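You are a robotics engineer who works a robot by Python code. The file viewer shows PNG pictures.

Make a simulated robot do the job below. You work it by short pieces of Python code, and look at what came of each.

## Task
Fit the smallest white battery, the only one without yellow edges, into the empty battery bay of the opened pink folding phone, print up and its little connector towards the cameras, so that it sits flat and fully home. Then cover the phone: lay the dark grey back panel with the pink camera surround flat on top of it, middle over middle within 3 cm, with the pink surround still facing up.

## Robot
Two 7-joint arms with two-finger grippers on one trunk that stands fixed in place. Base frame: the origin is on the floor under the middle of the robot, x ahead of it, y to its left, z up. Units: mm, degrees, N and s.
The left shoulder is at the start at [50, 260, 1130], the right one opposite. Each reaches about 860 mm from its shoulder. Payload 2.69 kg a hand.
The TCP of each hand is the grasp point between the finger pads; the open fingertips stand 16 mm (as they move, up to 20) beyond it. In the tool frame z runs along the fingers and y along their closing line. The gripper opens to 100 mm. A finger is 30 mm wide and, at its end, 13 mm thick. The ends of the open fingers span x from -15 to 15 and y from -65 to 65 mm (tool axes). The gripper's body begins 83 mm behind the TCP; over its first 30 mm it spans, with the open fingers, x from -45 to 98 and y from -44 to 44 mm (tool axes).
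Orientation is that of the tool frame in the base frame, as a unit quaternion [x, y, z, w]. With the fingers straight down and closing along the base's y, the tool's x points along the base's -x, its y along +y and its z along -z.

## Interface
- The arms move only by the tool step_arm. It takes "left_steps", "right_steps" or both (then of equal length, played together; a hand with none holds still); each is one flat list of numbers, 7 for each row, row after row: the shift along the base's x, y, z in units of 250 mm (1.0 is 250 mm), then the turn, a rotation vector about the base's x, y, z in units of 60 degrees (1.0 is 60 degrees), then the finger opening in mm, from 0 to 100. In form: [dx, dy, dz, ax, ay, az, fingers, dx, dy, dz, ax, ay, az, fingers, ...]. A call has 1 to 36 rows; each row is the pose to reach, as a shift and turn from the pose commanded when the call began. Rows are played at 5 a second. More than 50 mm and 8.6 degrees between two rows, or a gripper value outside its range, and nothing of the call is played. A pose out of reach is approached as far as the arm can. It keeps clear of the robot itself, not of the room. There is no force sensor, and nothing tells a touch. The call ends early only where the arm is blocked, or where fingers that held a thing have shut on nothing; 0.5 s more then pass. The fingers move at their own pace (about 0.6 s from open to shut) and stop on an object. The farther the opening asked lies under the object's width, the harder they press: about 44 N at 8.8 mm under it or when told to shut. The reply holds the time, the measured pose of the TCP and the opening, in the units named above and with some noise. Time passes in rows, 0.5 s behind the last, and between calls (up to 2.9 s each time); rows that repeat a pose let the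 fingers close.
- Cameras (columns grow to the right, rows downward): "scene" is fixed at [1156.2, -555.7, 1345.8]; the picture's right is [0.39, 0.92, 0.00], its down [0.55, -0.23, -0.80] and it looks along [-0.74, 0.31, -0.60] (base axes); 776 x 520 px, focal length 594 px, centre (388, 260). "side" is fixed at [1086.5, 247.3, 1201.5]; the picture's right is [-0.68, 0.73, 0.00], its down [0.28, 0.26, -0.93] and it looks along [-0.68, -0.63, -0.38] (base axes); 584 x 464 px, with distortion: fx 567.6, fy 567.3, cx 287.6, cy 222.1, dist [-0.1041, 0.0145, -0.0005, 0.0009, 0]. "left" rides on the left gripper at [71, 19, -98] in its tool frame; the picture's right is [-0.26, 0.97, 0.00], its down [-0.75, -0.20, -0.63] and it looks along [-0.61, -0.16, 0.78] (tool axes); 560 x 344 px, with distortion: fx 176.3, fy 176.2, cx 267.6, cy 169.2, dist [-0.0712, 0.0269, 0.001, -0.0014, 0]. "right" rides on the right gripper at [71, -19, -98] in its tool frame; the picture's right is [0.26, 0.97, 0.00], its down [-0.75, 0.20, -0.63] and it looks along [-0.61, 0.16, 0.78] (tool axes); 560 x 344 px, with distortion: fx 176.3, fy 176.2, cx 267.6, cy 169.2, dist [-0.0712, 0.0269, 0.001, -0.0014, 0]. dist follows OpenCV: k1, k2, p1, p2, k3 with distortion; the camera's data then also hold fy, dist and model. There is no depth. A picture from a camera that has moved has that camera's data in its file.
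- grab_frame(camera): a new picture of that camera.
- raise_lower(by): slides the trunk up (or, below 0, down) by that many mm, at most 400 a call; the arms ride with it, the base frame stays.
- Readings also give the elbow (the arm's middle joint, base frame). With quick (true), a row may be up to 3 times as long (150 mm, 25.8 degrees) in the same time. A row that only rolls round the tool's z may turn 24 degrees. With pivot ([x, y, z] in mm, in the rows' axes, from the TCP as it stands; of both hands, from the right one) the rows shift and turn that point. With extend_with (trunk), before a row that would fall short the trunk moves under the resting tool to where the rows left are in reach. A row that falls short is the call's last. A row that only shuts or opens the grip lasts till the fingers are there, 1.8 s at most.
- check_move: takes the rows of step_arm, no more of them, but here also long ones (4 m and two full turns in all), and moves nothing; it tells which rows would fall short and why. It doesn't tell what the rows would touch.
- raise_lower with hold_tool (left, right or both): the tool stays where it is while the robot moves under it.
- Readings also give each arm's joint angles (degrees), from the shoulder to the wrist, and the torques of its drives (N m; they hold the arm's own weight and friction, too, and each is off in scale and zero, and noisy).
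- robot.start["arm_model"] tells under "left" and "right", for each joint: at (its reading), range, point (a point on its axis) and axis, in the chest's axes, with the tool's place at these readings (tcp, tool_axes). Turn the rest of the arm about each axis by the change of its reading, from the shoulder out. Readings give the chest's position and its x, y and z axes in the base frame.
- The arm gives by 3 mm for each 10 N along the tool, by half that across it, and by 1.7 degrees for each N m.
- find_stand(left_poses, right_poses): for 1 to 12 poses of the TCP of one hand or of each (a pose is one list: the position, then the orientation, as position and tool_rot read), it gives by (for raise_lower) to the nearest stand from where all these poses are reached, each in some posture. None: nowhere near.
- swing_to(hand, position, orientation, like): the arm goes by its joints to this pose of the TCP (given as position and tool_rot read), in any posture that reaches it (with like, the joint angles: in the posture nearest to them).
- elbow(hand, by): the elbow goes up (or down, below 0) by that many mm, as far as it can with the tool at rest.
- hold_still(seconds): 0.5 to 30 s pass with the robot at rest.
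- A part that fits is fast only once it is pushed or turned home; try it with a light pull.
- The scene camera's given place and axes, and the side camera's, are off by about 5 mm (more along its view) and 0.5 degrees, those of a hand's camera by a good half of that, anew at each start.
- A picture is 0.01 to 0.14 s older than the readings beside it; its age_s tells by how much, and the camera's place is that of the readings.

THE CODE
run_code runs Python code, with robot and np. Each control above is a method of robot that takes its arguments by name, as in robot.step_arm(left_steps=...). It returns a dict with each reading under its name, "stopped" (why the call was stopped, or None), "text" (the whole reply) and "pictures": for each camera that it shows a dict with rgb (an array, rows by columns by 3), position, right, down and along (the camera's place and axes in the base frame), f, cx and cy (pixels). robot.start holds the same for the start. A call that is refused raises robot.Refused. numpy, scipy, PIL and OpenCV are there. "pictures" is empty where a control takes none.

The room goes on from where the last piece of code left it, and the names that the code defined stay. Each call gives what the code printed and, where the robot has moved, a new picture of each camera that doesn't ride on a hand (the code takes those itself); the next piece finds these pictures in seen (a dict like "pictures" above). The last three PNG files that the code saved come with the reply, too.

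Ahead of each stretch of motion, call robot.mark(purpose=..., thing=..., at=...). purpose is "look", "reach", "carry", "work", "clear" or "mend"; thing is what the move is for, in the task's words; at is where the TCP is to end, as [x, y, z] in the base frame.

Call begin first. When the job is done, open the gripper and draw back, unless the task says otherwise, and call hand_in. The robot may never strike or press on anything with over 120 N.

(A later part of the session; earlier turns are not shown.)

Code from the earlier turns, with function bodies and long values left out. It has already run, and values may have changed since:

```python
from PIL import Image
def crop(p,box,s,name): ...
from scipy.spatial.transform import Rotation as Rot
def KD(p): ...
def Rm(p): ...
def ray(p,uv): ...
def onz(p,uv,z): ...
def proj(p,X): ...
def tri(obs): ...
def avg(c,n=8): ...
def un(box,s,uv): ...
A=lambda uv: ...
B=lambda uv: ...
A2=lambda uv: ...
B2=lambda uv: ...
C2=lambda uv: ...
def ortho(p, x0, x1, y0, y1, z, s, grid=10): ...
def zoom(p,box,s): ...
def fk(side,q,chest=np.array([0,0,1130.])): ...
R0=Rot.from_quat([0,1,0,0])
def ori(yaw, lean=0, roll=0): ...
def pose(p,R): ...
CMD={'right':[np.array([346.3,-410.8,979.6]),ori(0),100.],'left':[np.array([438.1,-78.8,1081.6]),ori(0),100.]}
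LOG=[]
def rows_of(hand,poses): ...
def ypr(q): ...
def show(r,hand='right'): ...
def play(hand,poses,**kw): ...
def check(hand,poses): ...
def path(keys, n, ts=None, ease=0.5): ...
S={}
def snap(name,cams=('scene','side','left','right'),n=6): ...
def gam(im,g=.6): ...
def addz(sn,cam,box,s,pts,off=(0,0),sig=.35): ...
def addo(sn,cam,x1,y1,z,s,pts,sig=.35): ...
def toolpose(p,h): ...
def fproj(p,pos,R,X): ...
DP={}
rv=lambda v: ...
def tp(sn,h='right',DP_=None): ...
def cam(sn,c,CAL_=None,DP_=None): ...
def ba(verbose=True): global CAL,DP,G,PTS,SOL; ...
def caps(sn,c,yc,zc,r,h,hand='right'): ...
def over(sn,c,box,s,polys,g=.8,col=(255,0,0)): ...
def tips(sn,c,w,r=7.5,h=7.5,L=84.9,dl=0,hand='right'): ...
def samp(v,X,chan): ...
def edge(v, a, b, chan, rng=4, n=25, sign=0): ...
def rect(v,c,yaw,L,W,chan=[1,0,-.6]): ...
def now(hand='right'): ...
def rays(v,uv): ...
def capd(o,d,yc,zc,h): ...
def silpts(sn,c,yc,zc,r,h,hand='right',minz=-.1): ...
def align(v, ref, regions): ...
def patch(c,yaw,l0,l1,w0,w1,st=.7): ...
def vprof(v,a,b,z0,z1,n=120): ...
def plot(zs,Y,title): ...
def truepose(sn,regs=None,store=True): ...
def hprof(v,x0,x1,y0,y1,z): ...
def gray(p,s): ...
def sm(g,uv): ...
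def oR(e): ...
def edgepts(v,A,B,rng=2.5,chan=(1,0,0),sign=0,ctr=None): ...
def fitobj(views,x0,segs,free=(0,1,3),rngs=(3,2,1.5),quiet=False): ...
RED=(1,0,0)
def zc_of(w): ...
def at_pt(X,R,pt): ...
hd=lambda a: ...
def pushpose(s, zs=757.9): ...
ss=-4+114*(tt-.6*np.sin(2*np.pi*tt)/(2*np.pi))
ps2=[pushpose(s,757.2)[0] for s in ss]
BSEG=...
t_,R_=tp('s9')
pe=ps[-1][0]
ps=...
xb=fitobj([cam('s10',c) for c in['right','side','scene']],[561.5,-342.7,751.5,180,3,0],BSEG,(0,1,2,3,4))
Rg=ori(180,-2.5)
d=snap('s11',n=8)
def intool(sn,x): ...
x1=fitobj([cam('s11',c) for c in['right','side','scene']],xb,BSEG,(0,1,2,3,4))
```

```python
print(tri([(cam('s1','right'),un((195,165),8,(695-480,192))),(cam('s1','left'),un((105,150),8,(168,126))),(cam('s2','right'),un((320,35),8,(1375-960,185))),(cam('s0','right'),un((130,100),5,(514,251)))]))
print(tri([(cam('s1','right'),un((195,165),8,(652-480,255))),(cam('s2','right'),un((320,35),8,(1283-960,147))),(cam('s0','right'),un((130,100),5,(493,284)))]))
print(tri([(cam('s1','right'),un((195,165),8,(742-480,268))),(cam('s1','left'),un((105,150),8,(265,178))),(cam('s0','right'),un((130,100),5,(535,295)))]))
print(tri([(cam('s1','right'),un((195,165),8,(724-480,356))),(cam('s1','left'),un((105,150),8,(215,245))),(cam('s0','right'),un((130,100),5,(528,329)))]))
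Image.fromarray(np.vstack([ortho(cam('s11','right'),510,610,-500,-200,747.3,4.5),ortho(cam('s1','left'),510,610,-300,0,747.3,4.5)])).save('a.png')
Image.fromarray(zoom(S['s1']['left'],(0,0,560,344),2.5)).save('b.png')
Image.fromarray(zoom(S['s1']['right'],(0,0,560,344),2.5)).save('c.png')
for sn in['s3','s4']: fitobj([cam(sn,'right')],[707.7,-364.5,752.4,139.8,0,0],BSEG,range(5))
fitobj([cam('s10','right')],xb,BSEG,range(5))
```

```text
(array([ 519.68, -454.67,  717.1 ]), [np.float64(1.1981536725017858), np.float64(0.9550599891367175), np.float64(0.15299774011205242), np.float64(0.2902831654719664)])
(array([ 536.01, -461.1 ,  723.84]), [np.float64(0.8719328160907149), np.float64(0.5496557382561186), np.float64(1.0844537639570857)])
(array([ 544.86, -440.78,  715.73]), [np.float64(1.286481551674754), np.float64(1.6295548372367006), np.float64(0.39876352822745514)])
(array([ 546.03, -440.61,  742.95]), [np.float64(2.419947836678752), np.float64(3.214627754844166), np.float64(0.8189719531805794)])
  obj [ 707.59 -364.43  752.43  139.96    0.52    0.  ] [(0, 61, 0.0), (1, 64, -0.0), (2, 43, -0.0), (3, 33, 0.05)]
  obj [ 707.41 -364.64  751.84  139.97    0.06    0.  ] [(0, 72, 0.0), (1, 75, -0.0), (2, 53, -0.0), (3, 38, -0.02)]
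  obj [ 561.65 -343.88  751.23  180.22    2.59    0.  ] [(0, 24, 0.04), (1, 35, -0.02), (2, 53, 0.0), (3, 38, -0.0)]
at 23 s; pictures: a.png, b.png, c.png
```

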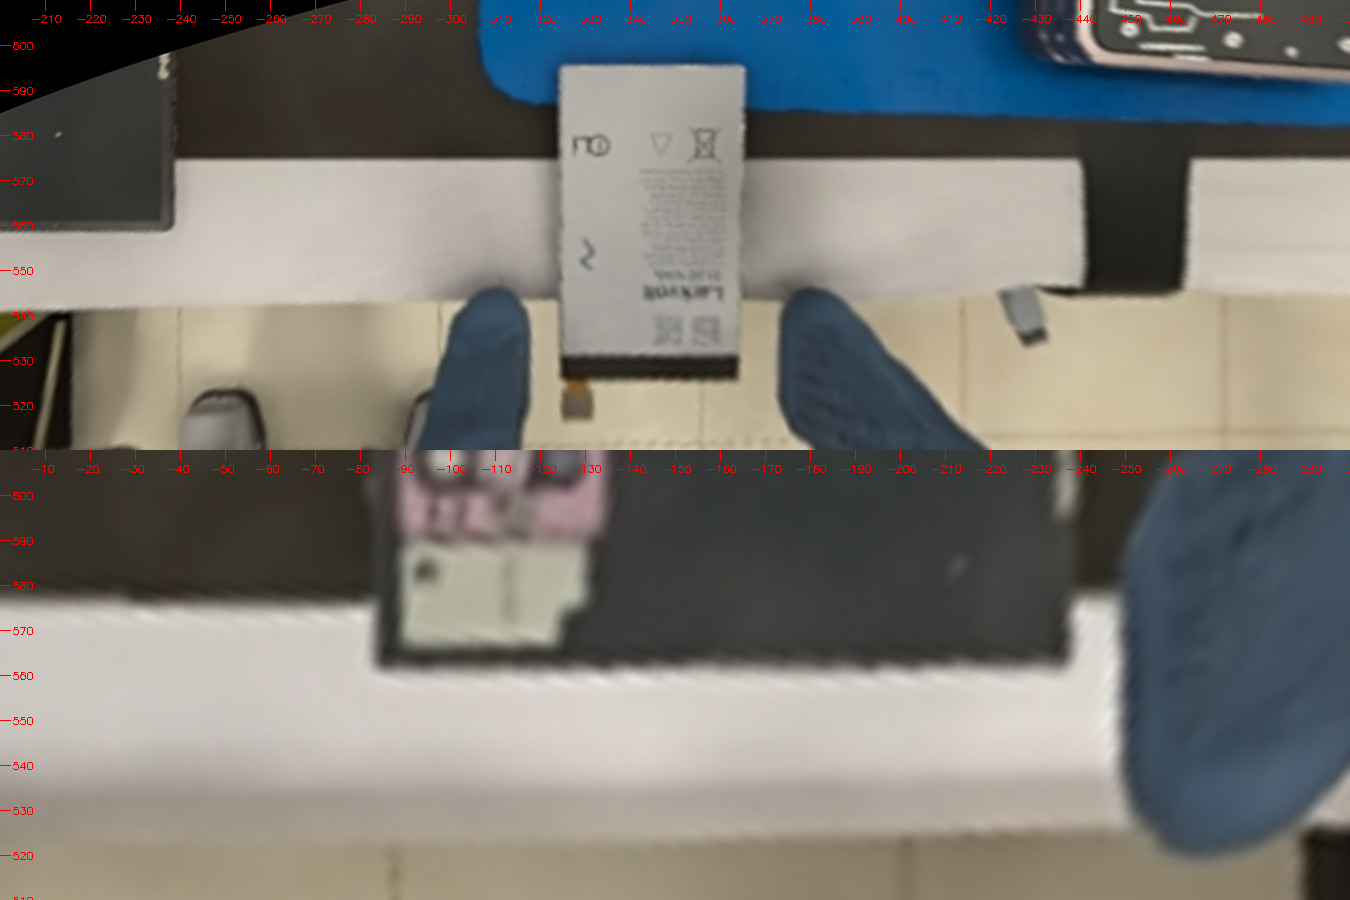

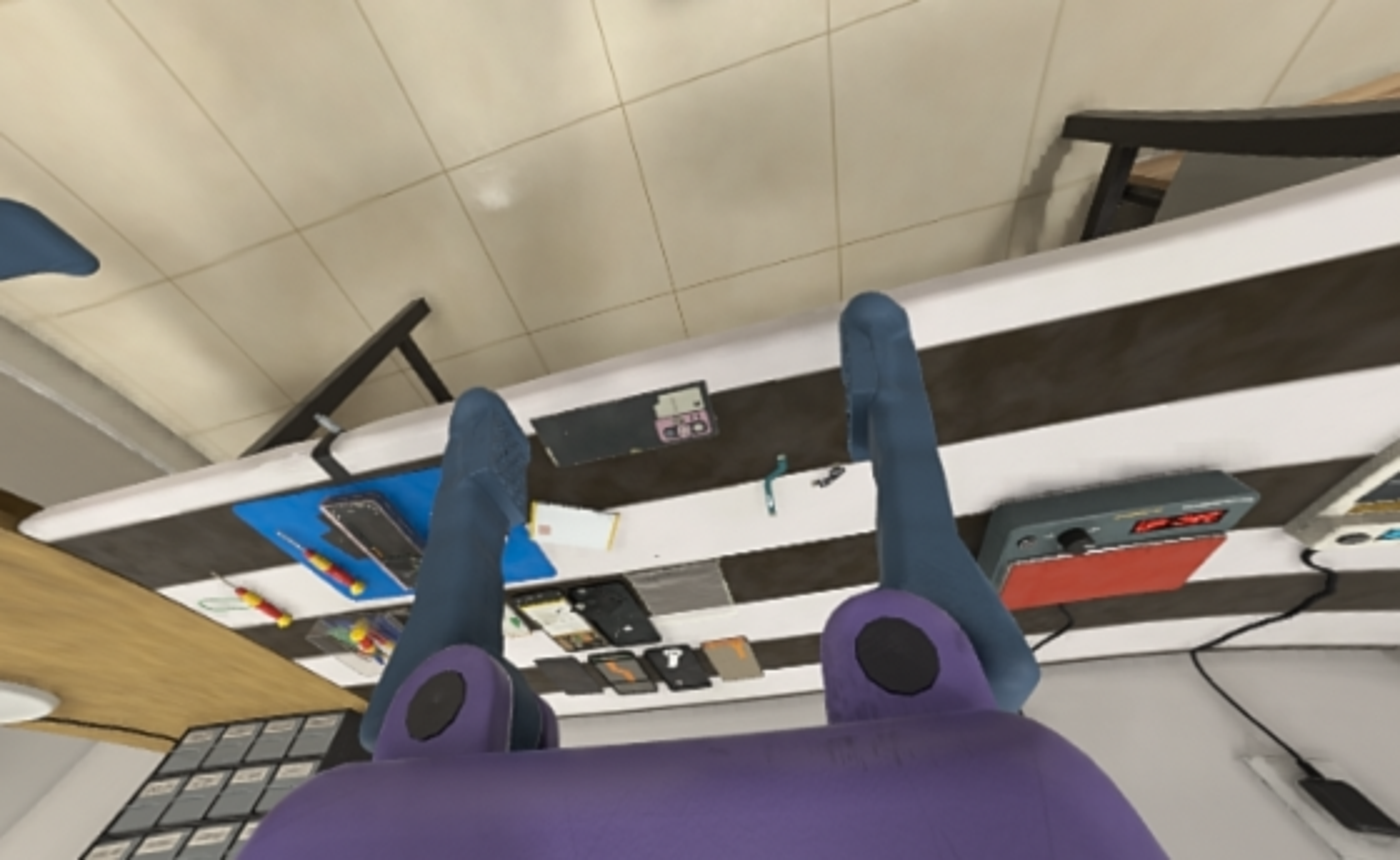

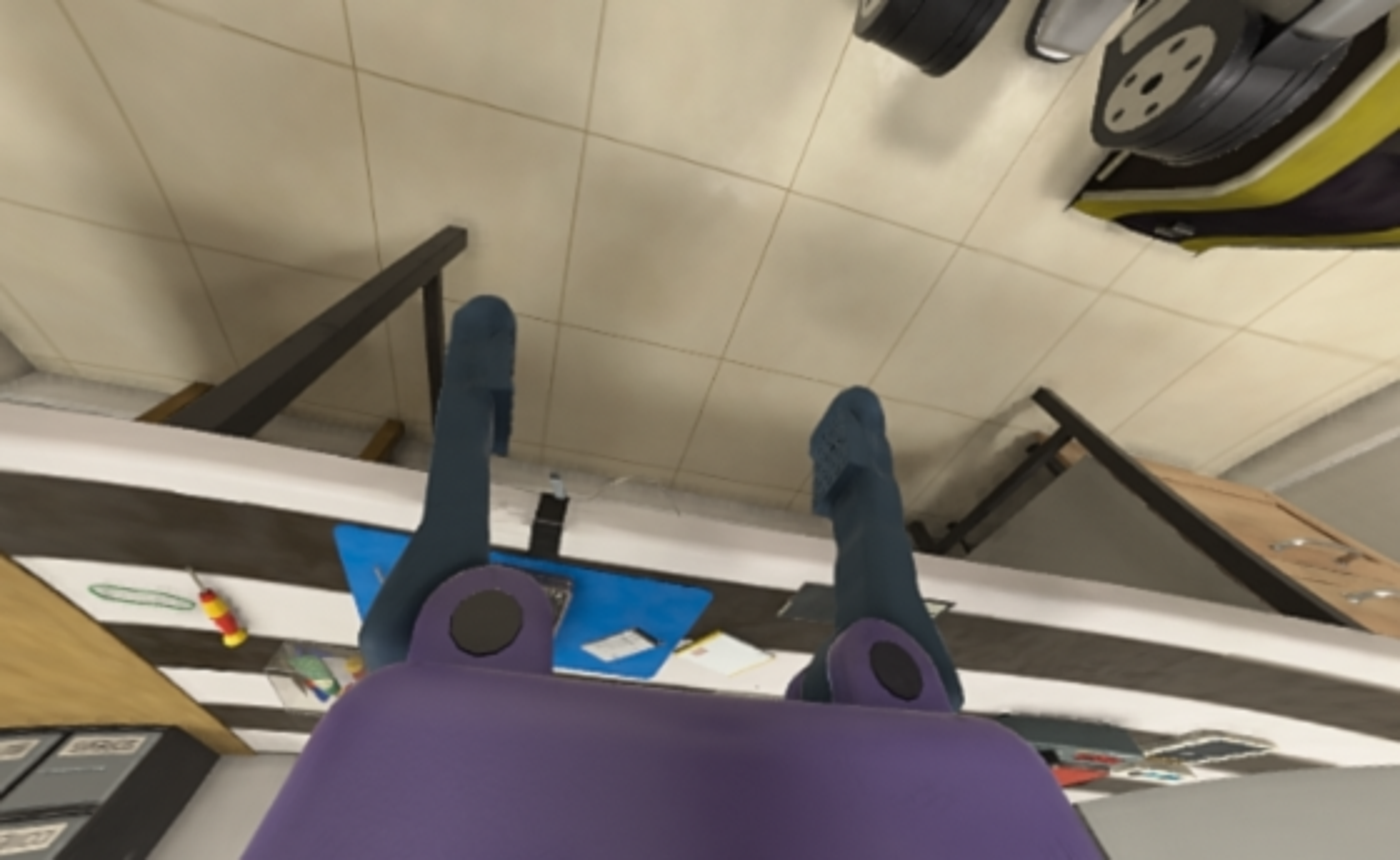

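```python
play('right',[([530,-342.6,769.5],Rg,52),([524.5,-342.6,770],Rg,52),([522.3,-342.6,767],Rg,52),([522.3,-342.6,763.6],Rg,52)]); now(); d=snap('s12',n=8); d['r']=LOG[-1]
xb=np.array([561.5,-343.9,751.3,180.2,2.8,0])
x1=fitobj([cam('s12',c) for c in['right']],xb,BSEG,(0,1,2,3,4)); intool('s12',x1)
Image.fromarray(gam(zoom(d['right'],(180,0,370,200),5),.8)).save('a.png')
Image.fromarray(np.hstack([zoom(d['scene'],(315,280,405,355),8),zoom(d['side'],(210,255,300,330),8)])).save('b.png')
```

```text
t 24.2 stopped None pos [523.3, -342.5, 761.9] ypr [179.88  -2.41   0.35] w 52.1
  q [71.1, 54.8, -68.5, 94.1, 78.3, -94.3, -143.4] tau [13.16, 2.46, 7.68, 1.21, -0.05, 0.1, 0.01] elbow [246.0, -517.0, 935.5] chest [0.9, 0.3, 995.1]
  cmd [ 522.3 -342.6  763.6] [180.   -2.5  -0. ]
  true [ 523.12 -342.78  762.64] [179.91  -2.57   0.25]
  obj [ 562.55 -342.28  750.88  180.18    3.43    0.  ] [(0, 28, 0.03), (1, 42, -0.03), (2, 64, 0.0), (3, 44, 0.0)]
  in tool [38.87 -0.51 13.52] [0.27 0.87 0.24]
at 24 s; pictures: scene, side, a.png, b.png
```

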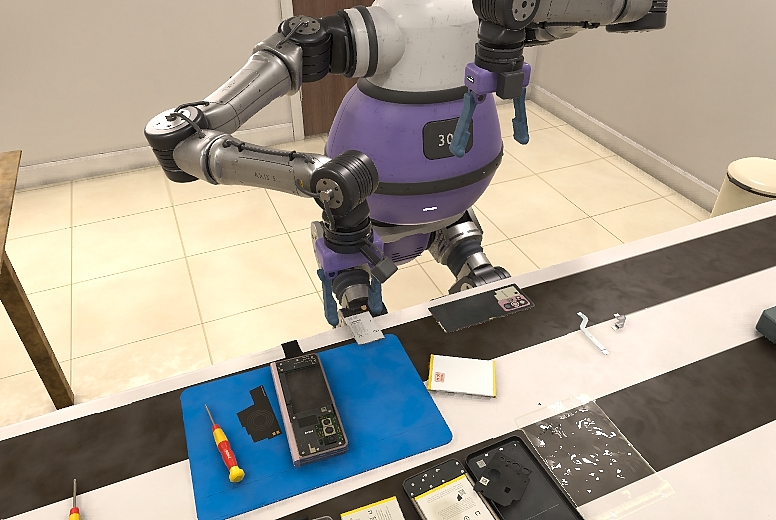

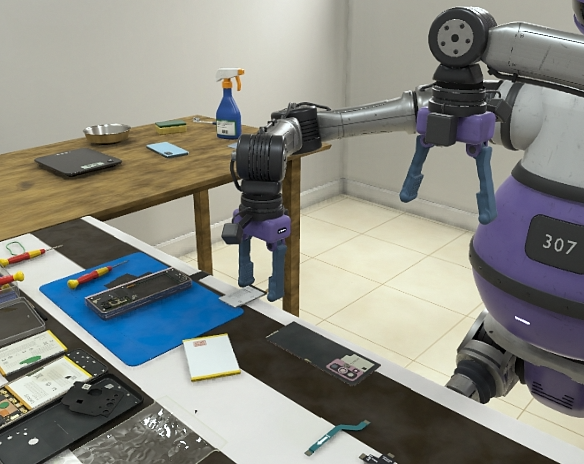

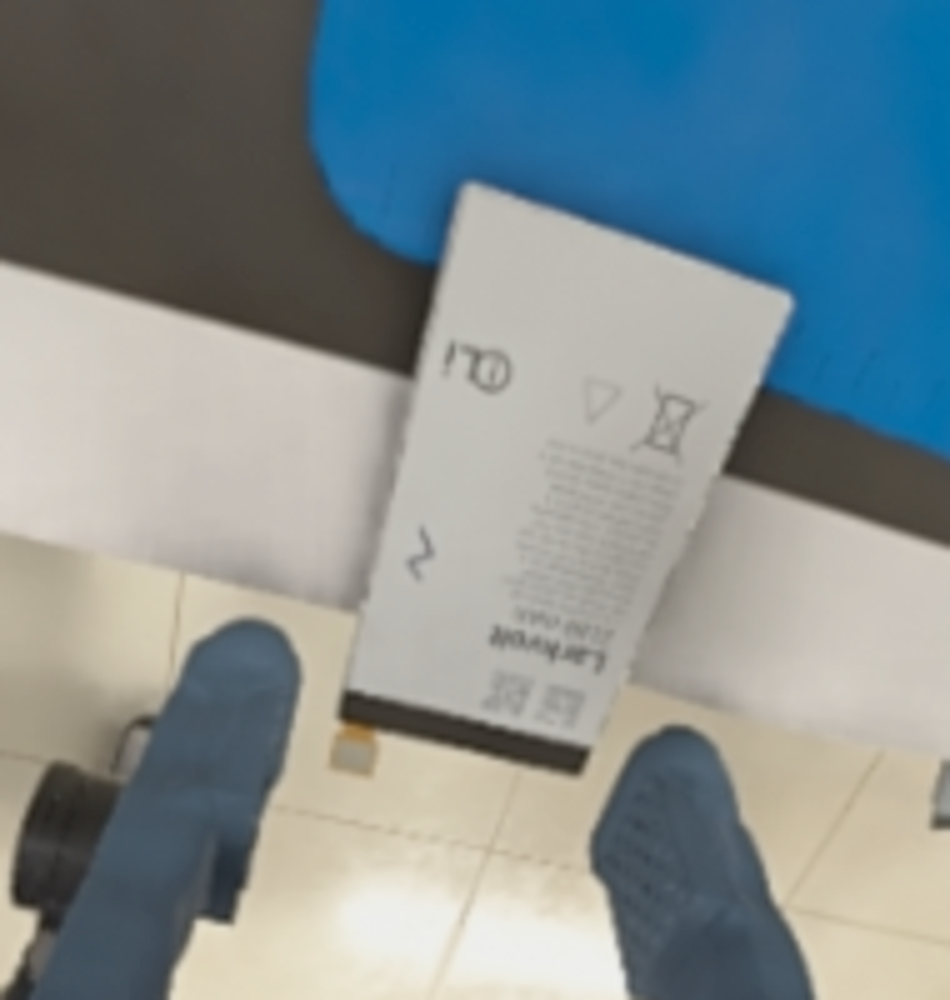

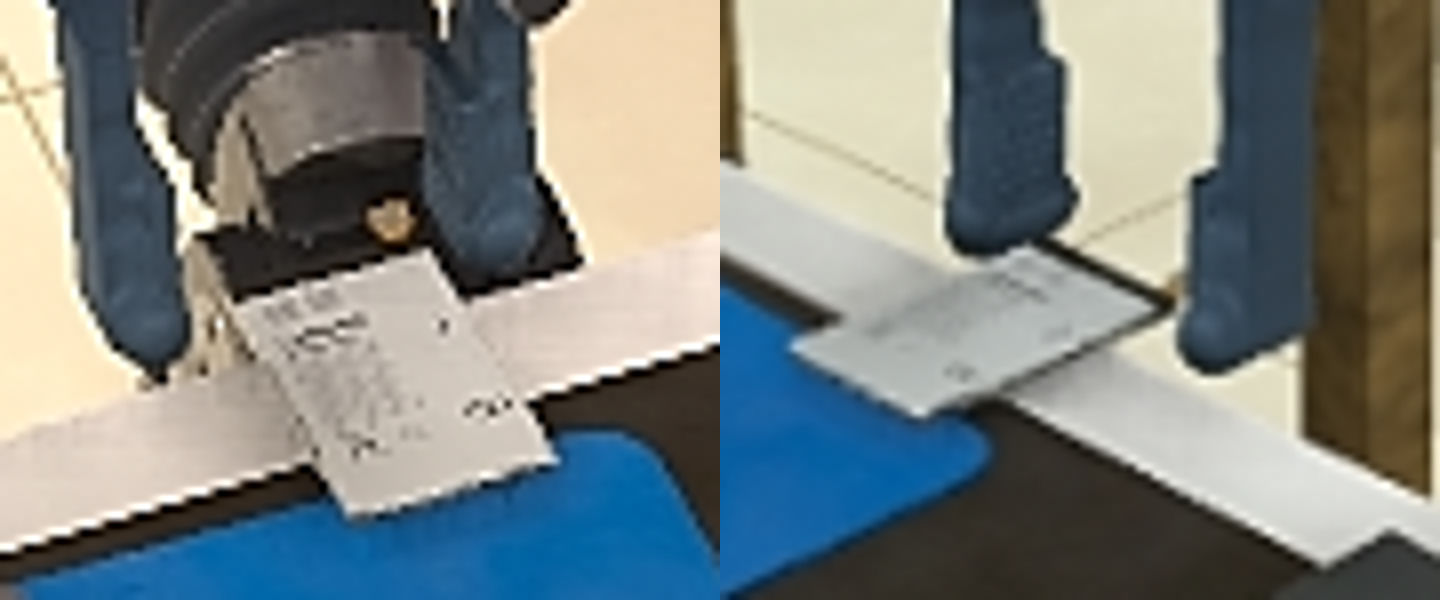

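```python
robot.mark(purpose='work',thing='smallest white battery',at=[512,-343,763])
play('right',[([522.5,-342.3,763.0],Rg,44),([522.5,-342.3,763.0],Rg,35),([520,-342.3,762.9],Rg,35),([515,-342.3,762.7],Rg,35),([512.3,-342.3,762.6],Rg,35)]); now(); d=snap('s13',n=6); d['r']=LOG[-1]
x1=fitobj([cam('s13',c) for c in['right']],xb+[-10,0.5,-.5,0,0,0],BSEG,(0,1,2,3,4),rngs=(4,3,2,1.5)); intool('s13',x1)
Image.fromarray(gam(zoom(d['right'],(180,0,370,200),5),.8)).save('a.png')
Image.fromarray(np.hstack([zoom(d['scene'],(315,280,405,355),8),zoom(d['side'],(210,255,300,330),8)])).save('b.png')
```

```text
t 26.1 stopped None pos [512.7, -342.1, 761.7] ypr [179.99  -2.52   0.23] w 39.5
  q [70.4, 56.1, -68.4, 96.5, 78.5, -94.2, -142.3] tau [12.5, 2.78, 7.25, 1.06, 0.08, 0.04, -0.03] elbow [240.8, -523.4, 935.1] chest [0.9, 0.3, 995.1]
  cmd [ 512.3 -342.3  762.6] [180.   -2.5  -0. ]
  true [ 513.54 -343.43  761.97] [-179.91   -2.54    0.23]
  obj [ 553.1  -343.65  749.63  180.76    2.07    0.  ] [(0, 22, -0.0), (1, 49, 0.01), (2, 64, 0.0), (3, 44, -0.0)]
  in tool [38.96  0.33 14.08] [ 0.66 -0.48  0.2 ]
at 26 s; pictures: scene, side, a.png, b.png
```

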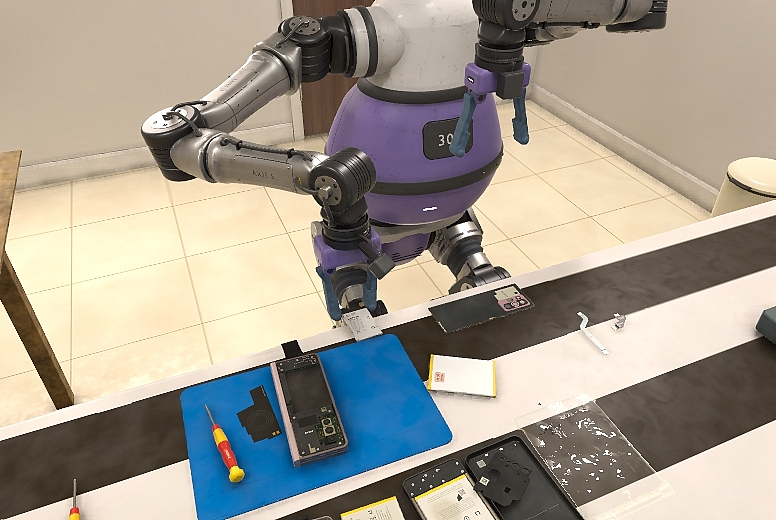

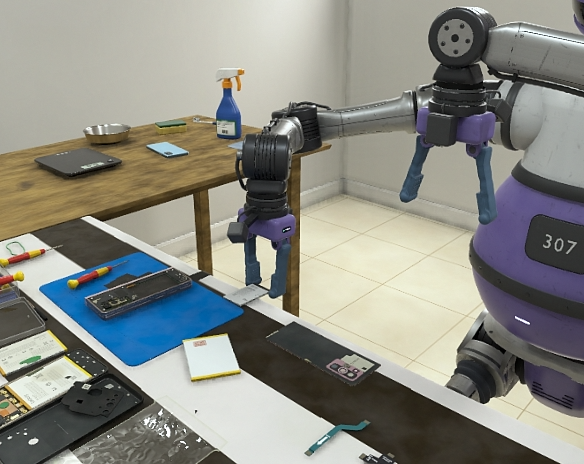

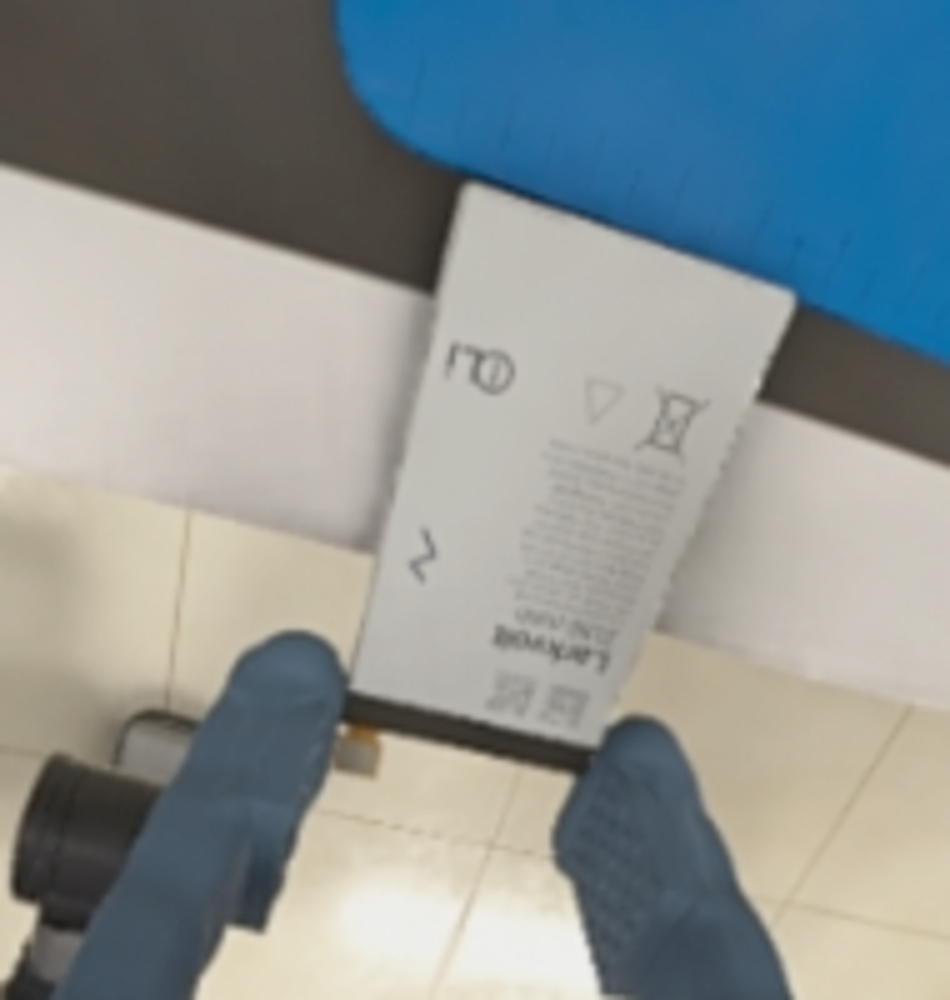

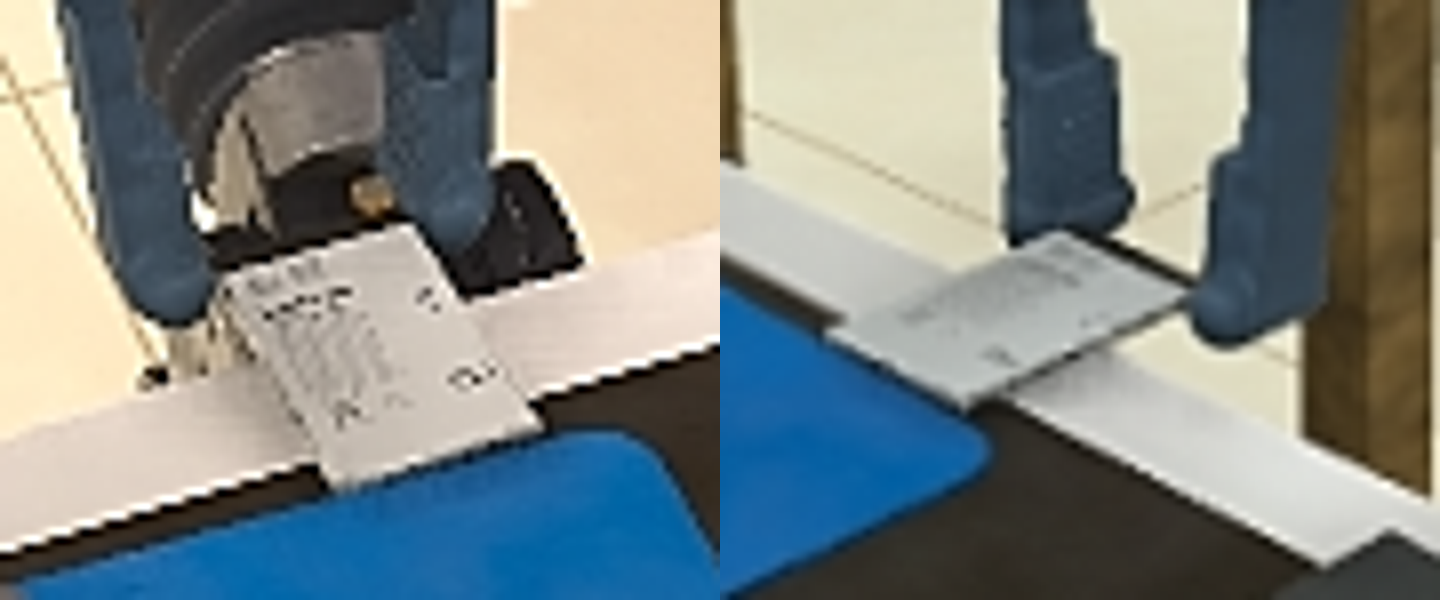

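```python
robot.mark(purpose='reach',thing='smallest white battery',at=[523,-343,763])
Rg=ori(180,-1.5)
play('right',[([512.3,-342.3,762.6],ori(180,-2.5),46),([518,-342.3,763.4],ori(180,-2),46),([523.2,-342.3,763.8],Rg,46)]); now(); d=snap('s14',n=6); d['r']=LOG[-1]
x1=fitobj([cam('s14',c) for c in['right']],x1,BSEG,(0,1,2,3,4),rngs=(4,3,2,1.5)); intool('s14',x1)
Image.fromarray(gam(zoom(d['right'],(180,0,370,200),5),.8)).save('a.png')
Image.fromarray(np.hstack([zoom(d['scene'],(315,280,405,355),8),zoom(d['side'],(210,255,300,330),8)])).save('b.png')
```

```text
t 27.7 stopped None pos [524.2, -342.8, 763.1] ypr [179.89  -1.49   0.  ] w 46.5
  q [71.3, 54.1, -68.5, 93.1, 78.7, -95.4, -143.7] tau [13.98, 2.8, 7.78, 1.28, -0.02, 0.07, -0.01] elbow [251.0, -518.0, 934.1] chest [0.8, 0.3, 995.1]
  cmd [ 523.2 -342.3  763.8] [180.   -1.5  -0. ]
  true [ 523.23 -344.27  763.41] [179.9   -1.43   0.13]
  obj [ 552.92 -344.47  749.67  180.71    1.58    0.  ] [(0, 14, 0.04), (1, 54, 0.01), (2, 60, -0.01), (3, 42, -0.0)]
  in tool [29.33  0.19 14.48] [0.81 0.14 0.11]
at 28 s; pictures: scene, side, a.png, b.png
```

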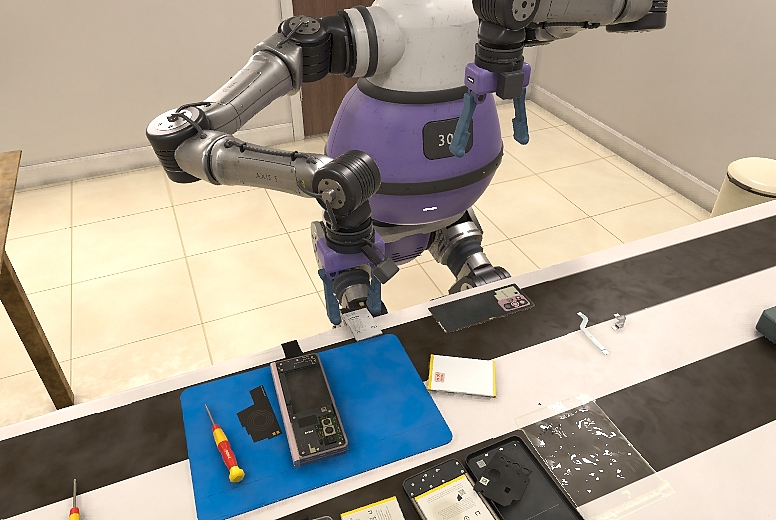

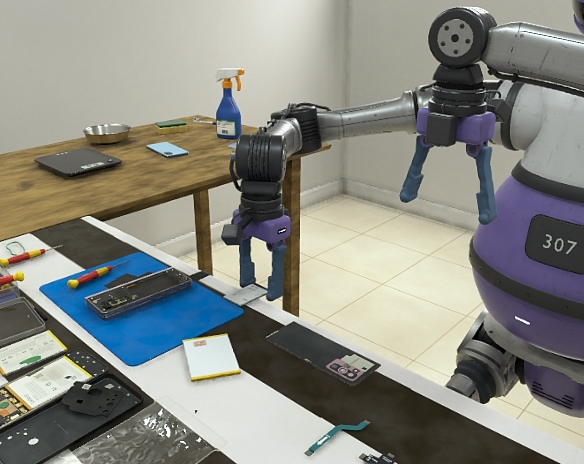

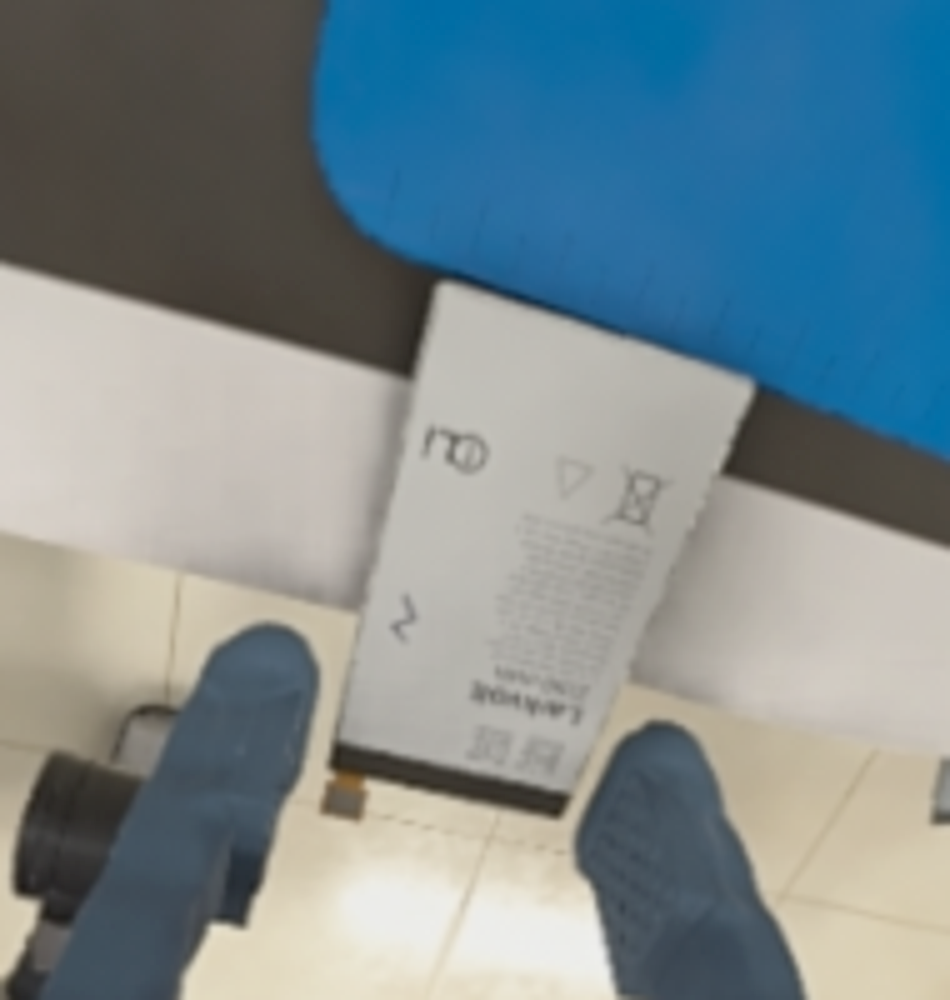

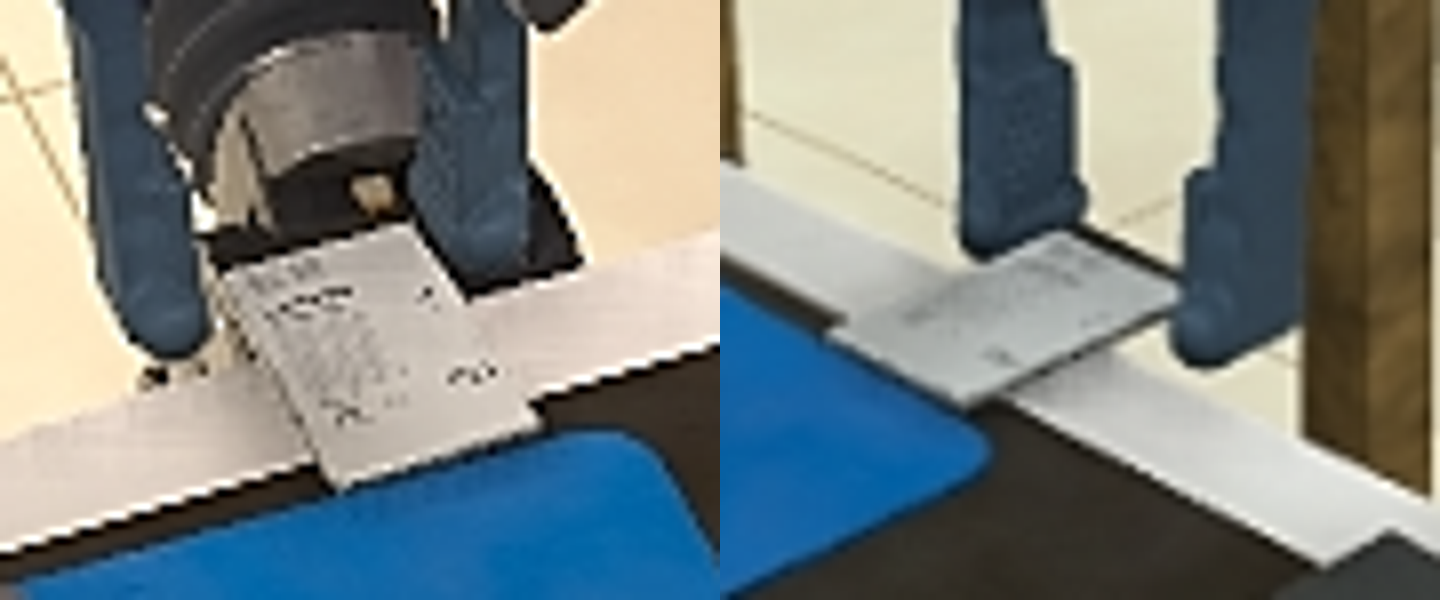

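```python
play('right',[([523.4,-342.3,762.9],Rg,46),([523.4,-342.3,762.9],Rg,33)])
if LOG[-1]['right_width']>38:
    robot.mark(purpose='carry',thing='smallest white battery',at=[684,-457,790])
    ps=path([[523.4,-342.3,762.9,180,-1.5,0,33],[524.5,-342.5,778,179,-1.5,0,33],[575,-360,812,160,0,0,33]],7,ts=[0,.35,1],ease=.5)
    play('right',ps)
now(); d=snap('s15',n=8); d['r']=LOG[-1]
def fromtool(sn,p,e):
    t,R=tp(sn);return np.r_[t+R@p,Rot.from_matrix(R@R0.as_matrix().T@oR(e)).as_euler('ZYX',degrees=True)]
x1=fitobj([cam('s15',c) for c in['right']],fromtool('s15',[29.3,0,13.5],[0,0,0]),BSEG,range(6),rngs=(4,3,2,1.5)); intool('s15',x1)
x1=fitobj([cam('s15',c) for c in['right','side','scene']],x1,BSEG,range(6),rngs=(3,2,1.5)); intool('s15',x1)
Image.fromarray(gam(zoom(d['right'],(180,0,370,200),5),.8)).save('a.png')
```

```text
t 28.7 stopped None pos [524.1, -343.0, 762.6] ypr [-180.     -1.49   -0.  ] w 39.5
  q [71.2, 53.9, -68.5, 92.8, 78.5, -95.3, -143.8] tau [13.39, 2.71, 7.49, 1.18, -0.04, 0.08, 0.0] elbow [250.6, -517.2, 936.1] chest [0.9, 0.3, 995.1]
  cmd [ 523.4 -342.3  762.9] [180.   -1.5  -0. ]
t 30.5 stopped None pos [575.3, -360.2, 811.7] ypr [159.85   0.02   0.11] w 39.5
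  q [77.9, 46.5, -66.4, 76.6, 78.4, -102.2, -132.7] tau [15.24, 2.27, 7.1, 2.08, -0.09, 0.13, 0.06] elbow [286.5, -488.6, 952.1] chest [0.9, 0.2, 995.1]
  cmd [ 575. -360.  812.] [160.  -0.  -0.]
  true [ 574.56 -361.18  811.52] [159.88  -0.08   0.25]
  obj [ 601.41 -370.72  799.56  159.96    1.92   -0.56] [(0, 54, -0.0), (1, 67, -0.0), (2, 62, 0.0), (3, 42, -0.0)]
  in tool [28.47 -0.22 12.01] [ 0.08  1.84 -0.3 ]
  obj [ 601.33 -370.7   799.03  159.88    1.53    0.35] [(0, 53, 0.07), (1, 67, 0.01), (2, 61, 0.01), (3, 42, -0.1), (0, 18, -0.04), (1, 18, 0.04), (2, 5, 0.94), (3, 4, 0.61), (0, 15, -0.74), (1, 10, -0.35), (2, 13, 1.43), (3, 17, 0.2)]
  in tool [28.39 -0.21 12.53] [0.01 1.45 0.61]
at 31 s; pictures: scene, side, a.png
```

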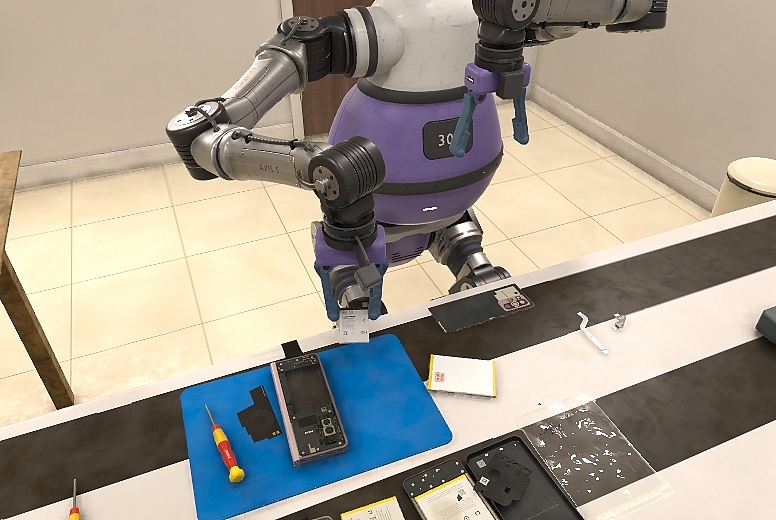

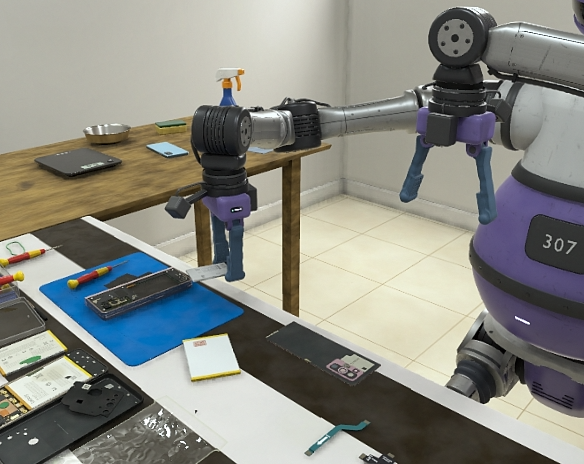

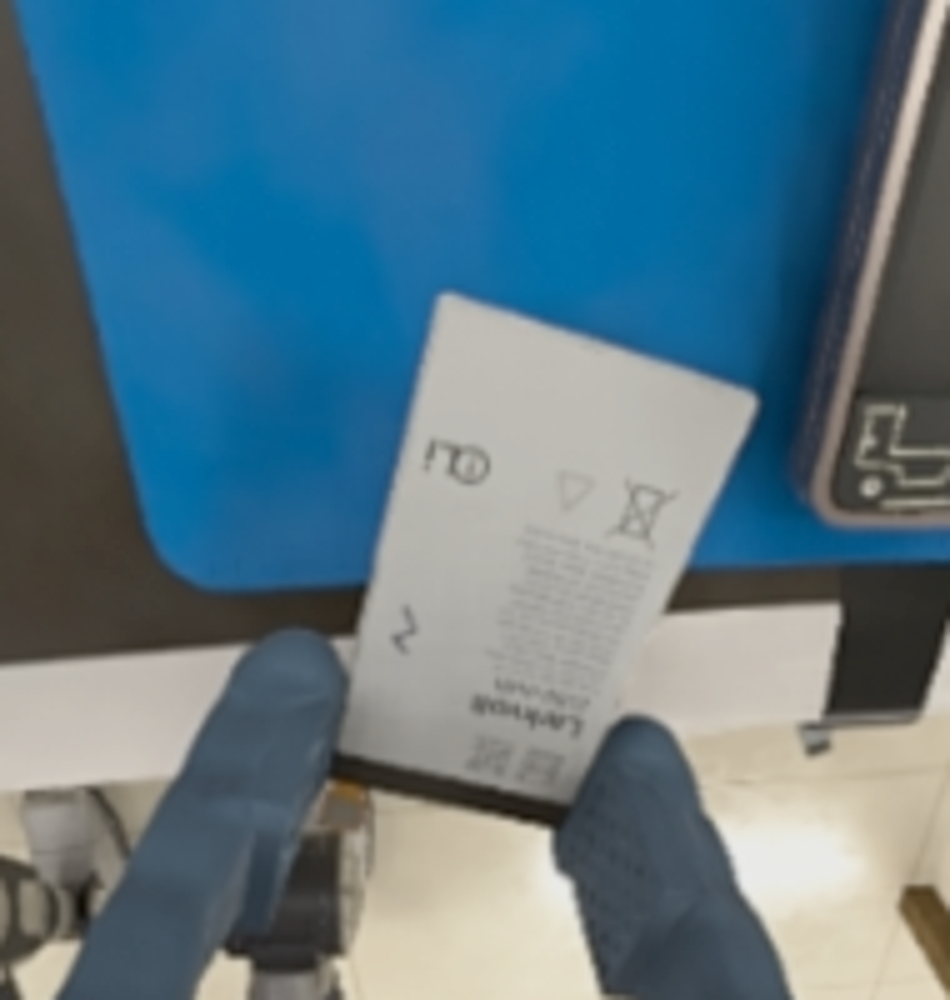

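```python
PY=-4.4; PC=np.array([654.4,-455.2,764.1]); pu=hd(PY); pw=hd(PY+90)
def pprof(v,c,u,w,a0,a1,b0,b1):
    a=np.arange(a0,a1,.1);b=np.linspace(b0,b1,60);X=c+a[None,:,None]*u+b[:,None,None]*w
    return a,np.stack([samp(v,X,np.eye(3)[i]).mean(0) for i in range(3)],1)
def sc(t,k=2.5): return t[0],np.clip(t[1]*k,0,270)
print('yaw by screws',[np.degrees(np.arctan2(*(PTS[a]-PTS[b])[1::-1])) for a,b in['AI','BG','DF']])
v=cam('s2','right')
print('hinge inner',edge(v,PC-55*pu-29.5*pw,PC+90*pu-29.5*pw,[1,1,1],2.5),'rim inner',edge(v,PC-45*pu+24.5*pw,PC+85*pu+24.5*pw,[1,1,1],2,sign=1))
ims=[]
for sn in['s2','s4']:
    v=cam(sn,'right')
    ims+=[plot(*sc(pprof(v,PC,pu,pw,-42,-28,-12,12)),sn+' tail'),plot(*sc(pprof(v,PC,pu,pw,28,42,-18,5)),sn+' head'),plot(*sc(pprof(v,PC,pw,pu,-40,-16,-28,8)),sn+' hinge side'),plot(*sc(pprof(v,PC,pw,pu,16,31,-25,25)),sn+' outer')]
Image.fromarray(np.vstack([np.hstack(ims[i:i+2]) for i in range(0,8,2)])).save('b.png')
TB=np.array([62.8,-.2,14.9]); Rp=ori(PY,11.3)
tail=PC-34.4*pu; tail[2]=762.1
pf=at_pt(tail,Rp,TB); ph=pf+[1,0,8]; print(pf)
ps=path([[575,-360,812,160,0,0,33],[630,-412,818,75,3,0,33],[*(ph+[-3,2,8]),2,10.5,0,33],[*ph,PY,11.3,0,33]],28,ts=[0,.45,.87,1],ease=.2)
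t=check('right',ps+[(pf,Rp,33)]);print(t)
if 'every row' in t:
    play('right',ps); now(); d=snap('s16',n=10); d['r']=LOG[-1]
    x1=fitobj([cam('s16',c) for c in['right']],fromtool('s16',[28.4,-.2,12.3],[0,1.6,0]),BSEG,range(6),rngs=(2,1.5,1.5)); intool('s16',x1)
    Image.fromarray(gam(zoom(d['right'],(170,20,390,230),5.5),.7)).save('a.png')
```

```text
yaw by screws [np.float64(-4.416590511671977), np.float64(-4.817253016947023), np.float64(-4.443375382544452)]
hinge inner (array([-0.32, -0.28]), np.float64(0.04042024739152366)) rim inner (array([0.86, 0.67]), np.float64(0.10485566952573533))
[ 678.61 -456.86  789.02]
every row is in reach
Traceback (most recent call last):
  File "code32", line 21, in <module>
    play('right',ps); now(); d=snap('s16',n=10); d['r']=LOG[-1]
    ~~~~^^^^^^^^^^^^
  File "code6", line 18, in play
    r=robot.step_arm(**{hand+'_steps':rows_of(hand,poses)},**kw)
Refused: row 15 steps farther than a row can; nothing moved
at 31 s; pictures: scene, side, b.png
```

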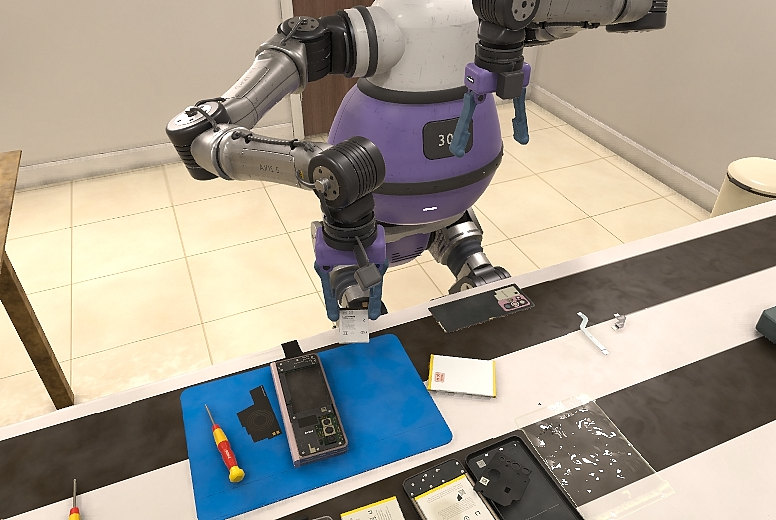

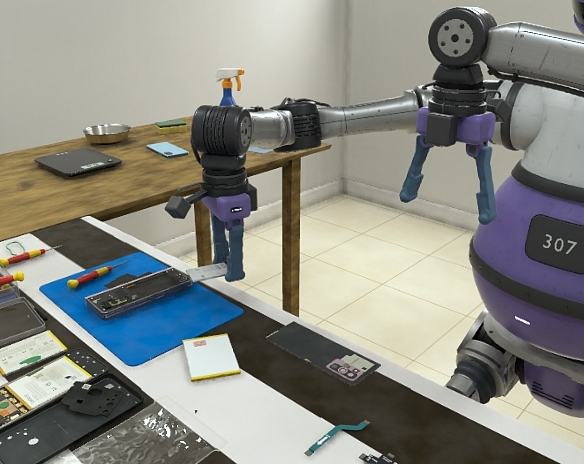

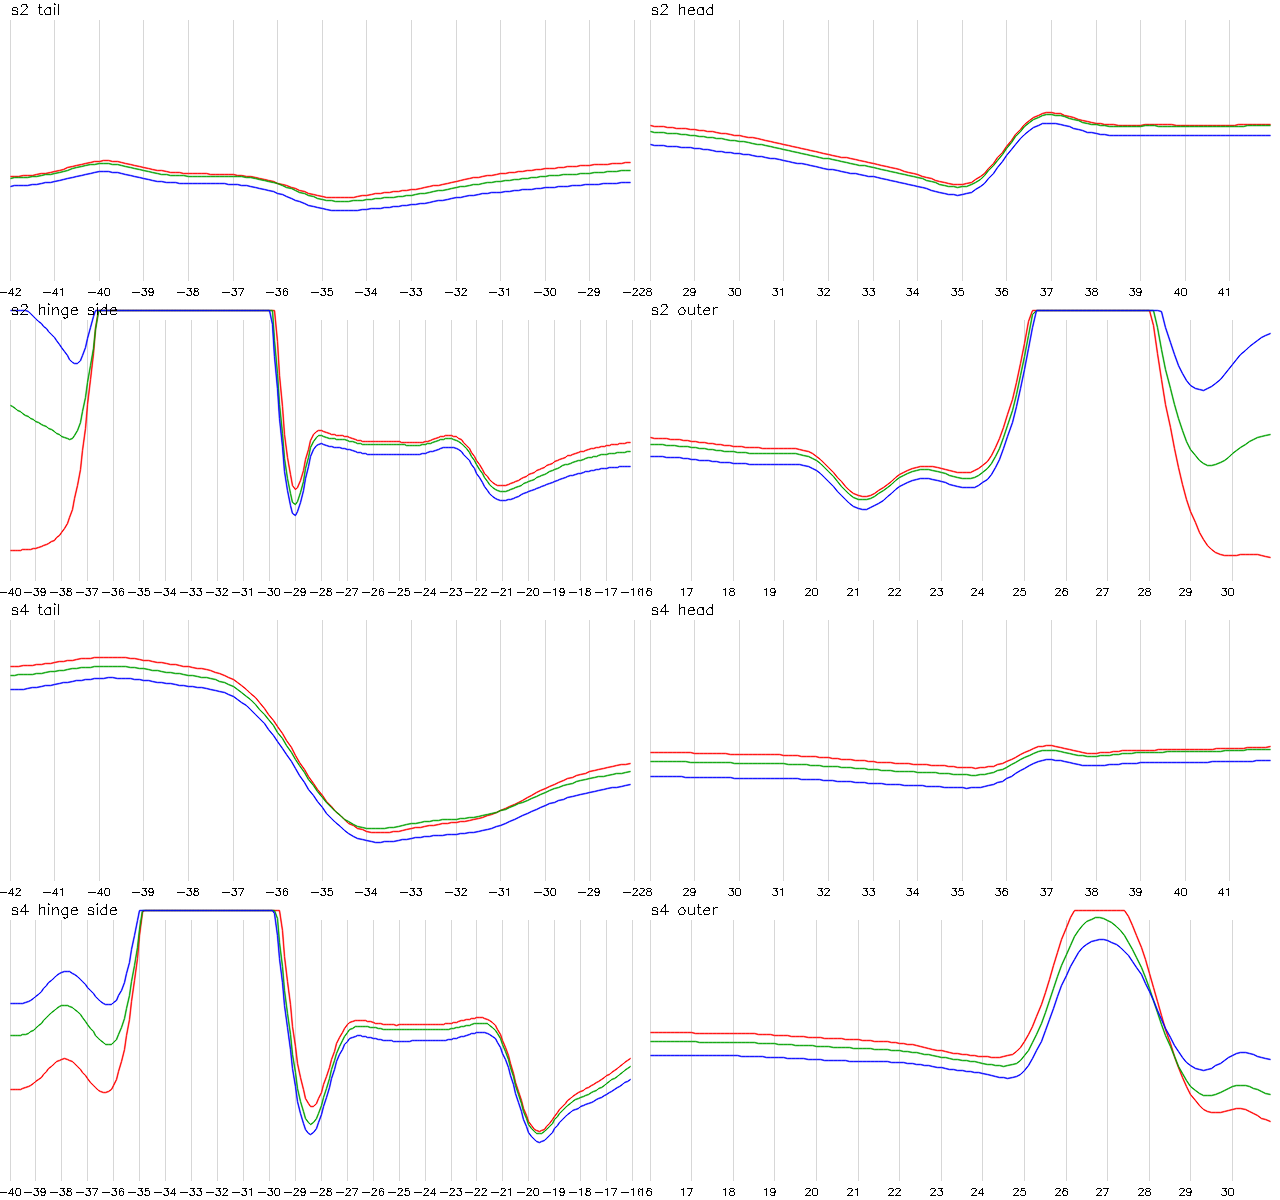

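```python
def steps(hand,ps):
    q=[CMD[hand]]+list(ps);return max(np.linalg.norm(np.array(a[0])-b[0]) for a,b in zip(q,q[1:])),max(np.degrees((a[1]*b[1].inv()).magnitude()) for a,b in zip(q,q[1:]))
ps=path([[575,-360,812,160,0,0,33],[630,-412,818,79,4,0,33],[*(ph+[-3,2,8]),2,10.5,0,33],[*ph,PY,11.3,0,33]],28,ts=[0,.43,.89,1],ease=.1)
print(steps('right',ps))
play('right',ps); now(); d=snap('s16',n=10); d['r']=LOG[-1]
x1=fitobj([cam('s16',c) for c in['right']],fromtool('s16',[28.4,-.2,12.3],[0,1.6,0]),BSEG,range(6),rngs=(2,1.5,1.5)); intool('s16',x1)
Image.fromarray(gam(zoom(d['right'],(170,20,390,230),5.5),.7)).save('a.png')
```

```text
(np.float64(6.653619015198759), np.float64(7.731747177227958))
t 36.4 stopped None pos [680.1, -457.5, 797.0] ypr [-4.26 11.49  0.03] w 39.5
  q [78.5, 36.4, -57.2, 42.4, 63.2, -88.4, 5.2] tau [17.7, 1.46, 4.58, 3.42, -0.08, 0.28, 0.05] elbow [320.5, -442.8, 951.0] chest [-0.3, 0.3, 996.3]
  cmd [ 679.61 -456.86  797.02] [-4.4 11.3 -0. ]
  true [ 681.64 -457.27  795.8 ] [-4.27 11.43  0.01]
  obj [ 656.15 -455.71  778.37   -4.19   -9.58   -0.13] [(0, 68, -0.0), (1, 70, 0.0), (2, 62, 0.0), (3, 42, -0.0)]
  in tool [28.48 -0.34 12.03] [ 0.08  1.84 -0.1 ]
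at 36 s; pictures: scene, side, a.png
```

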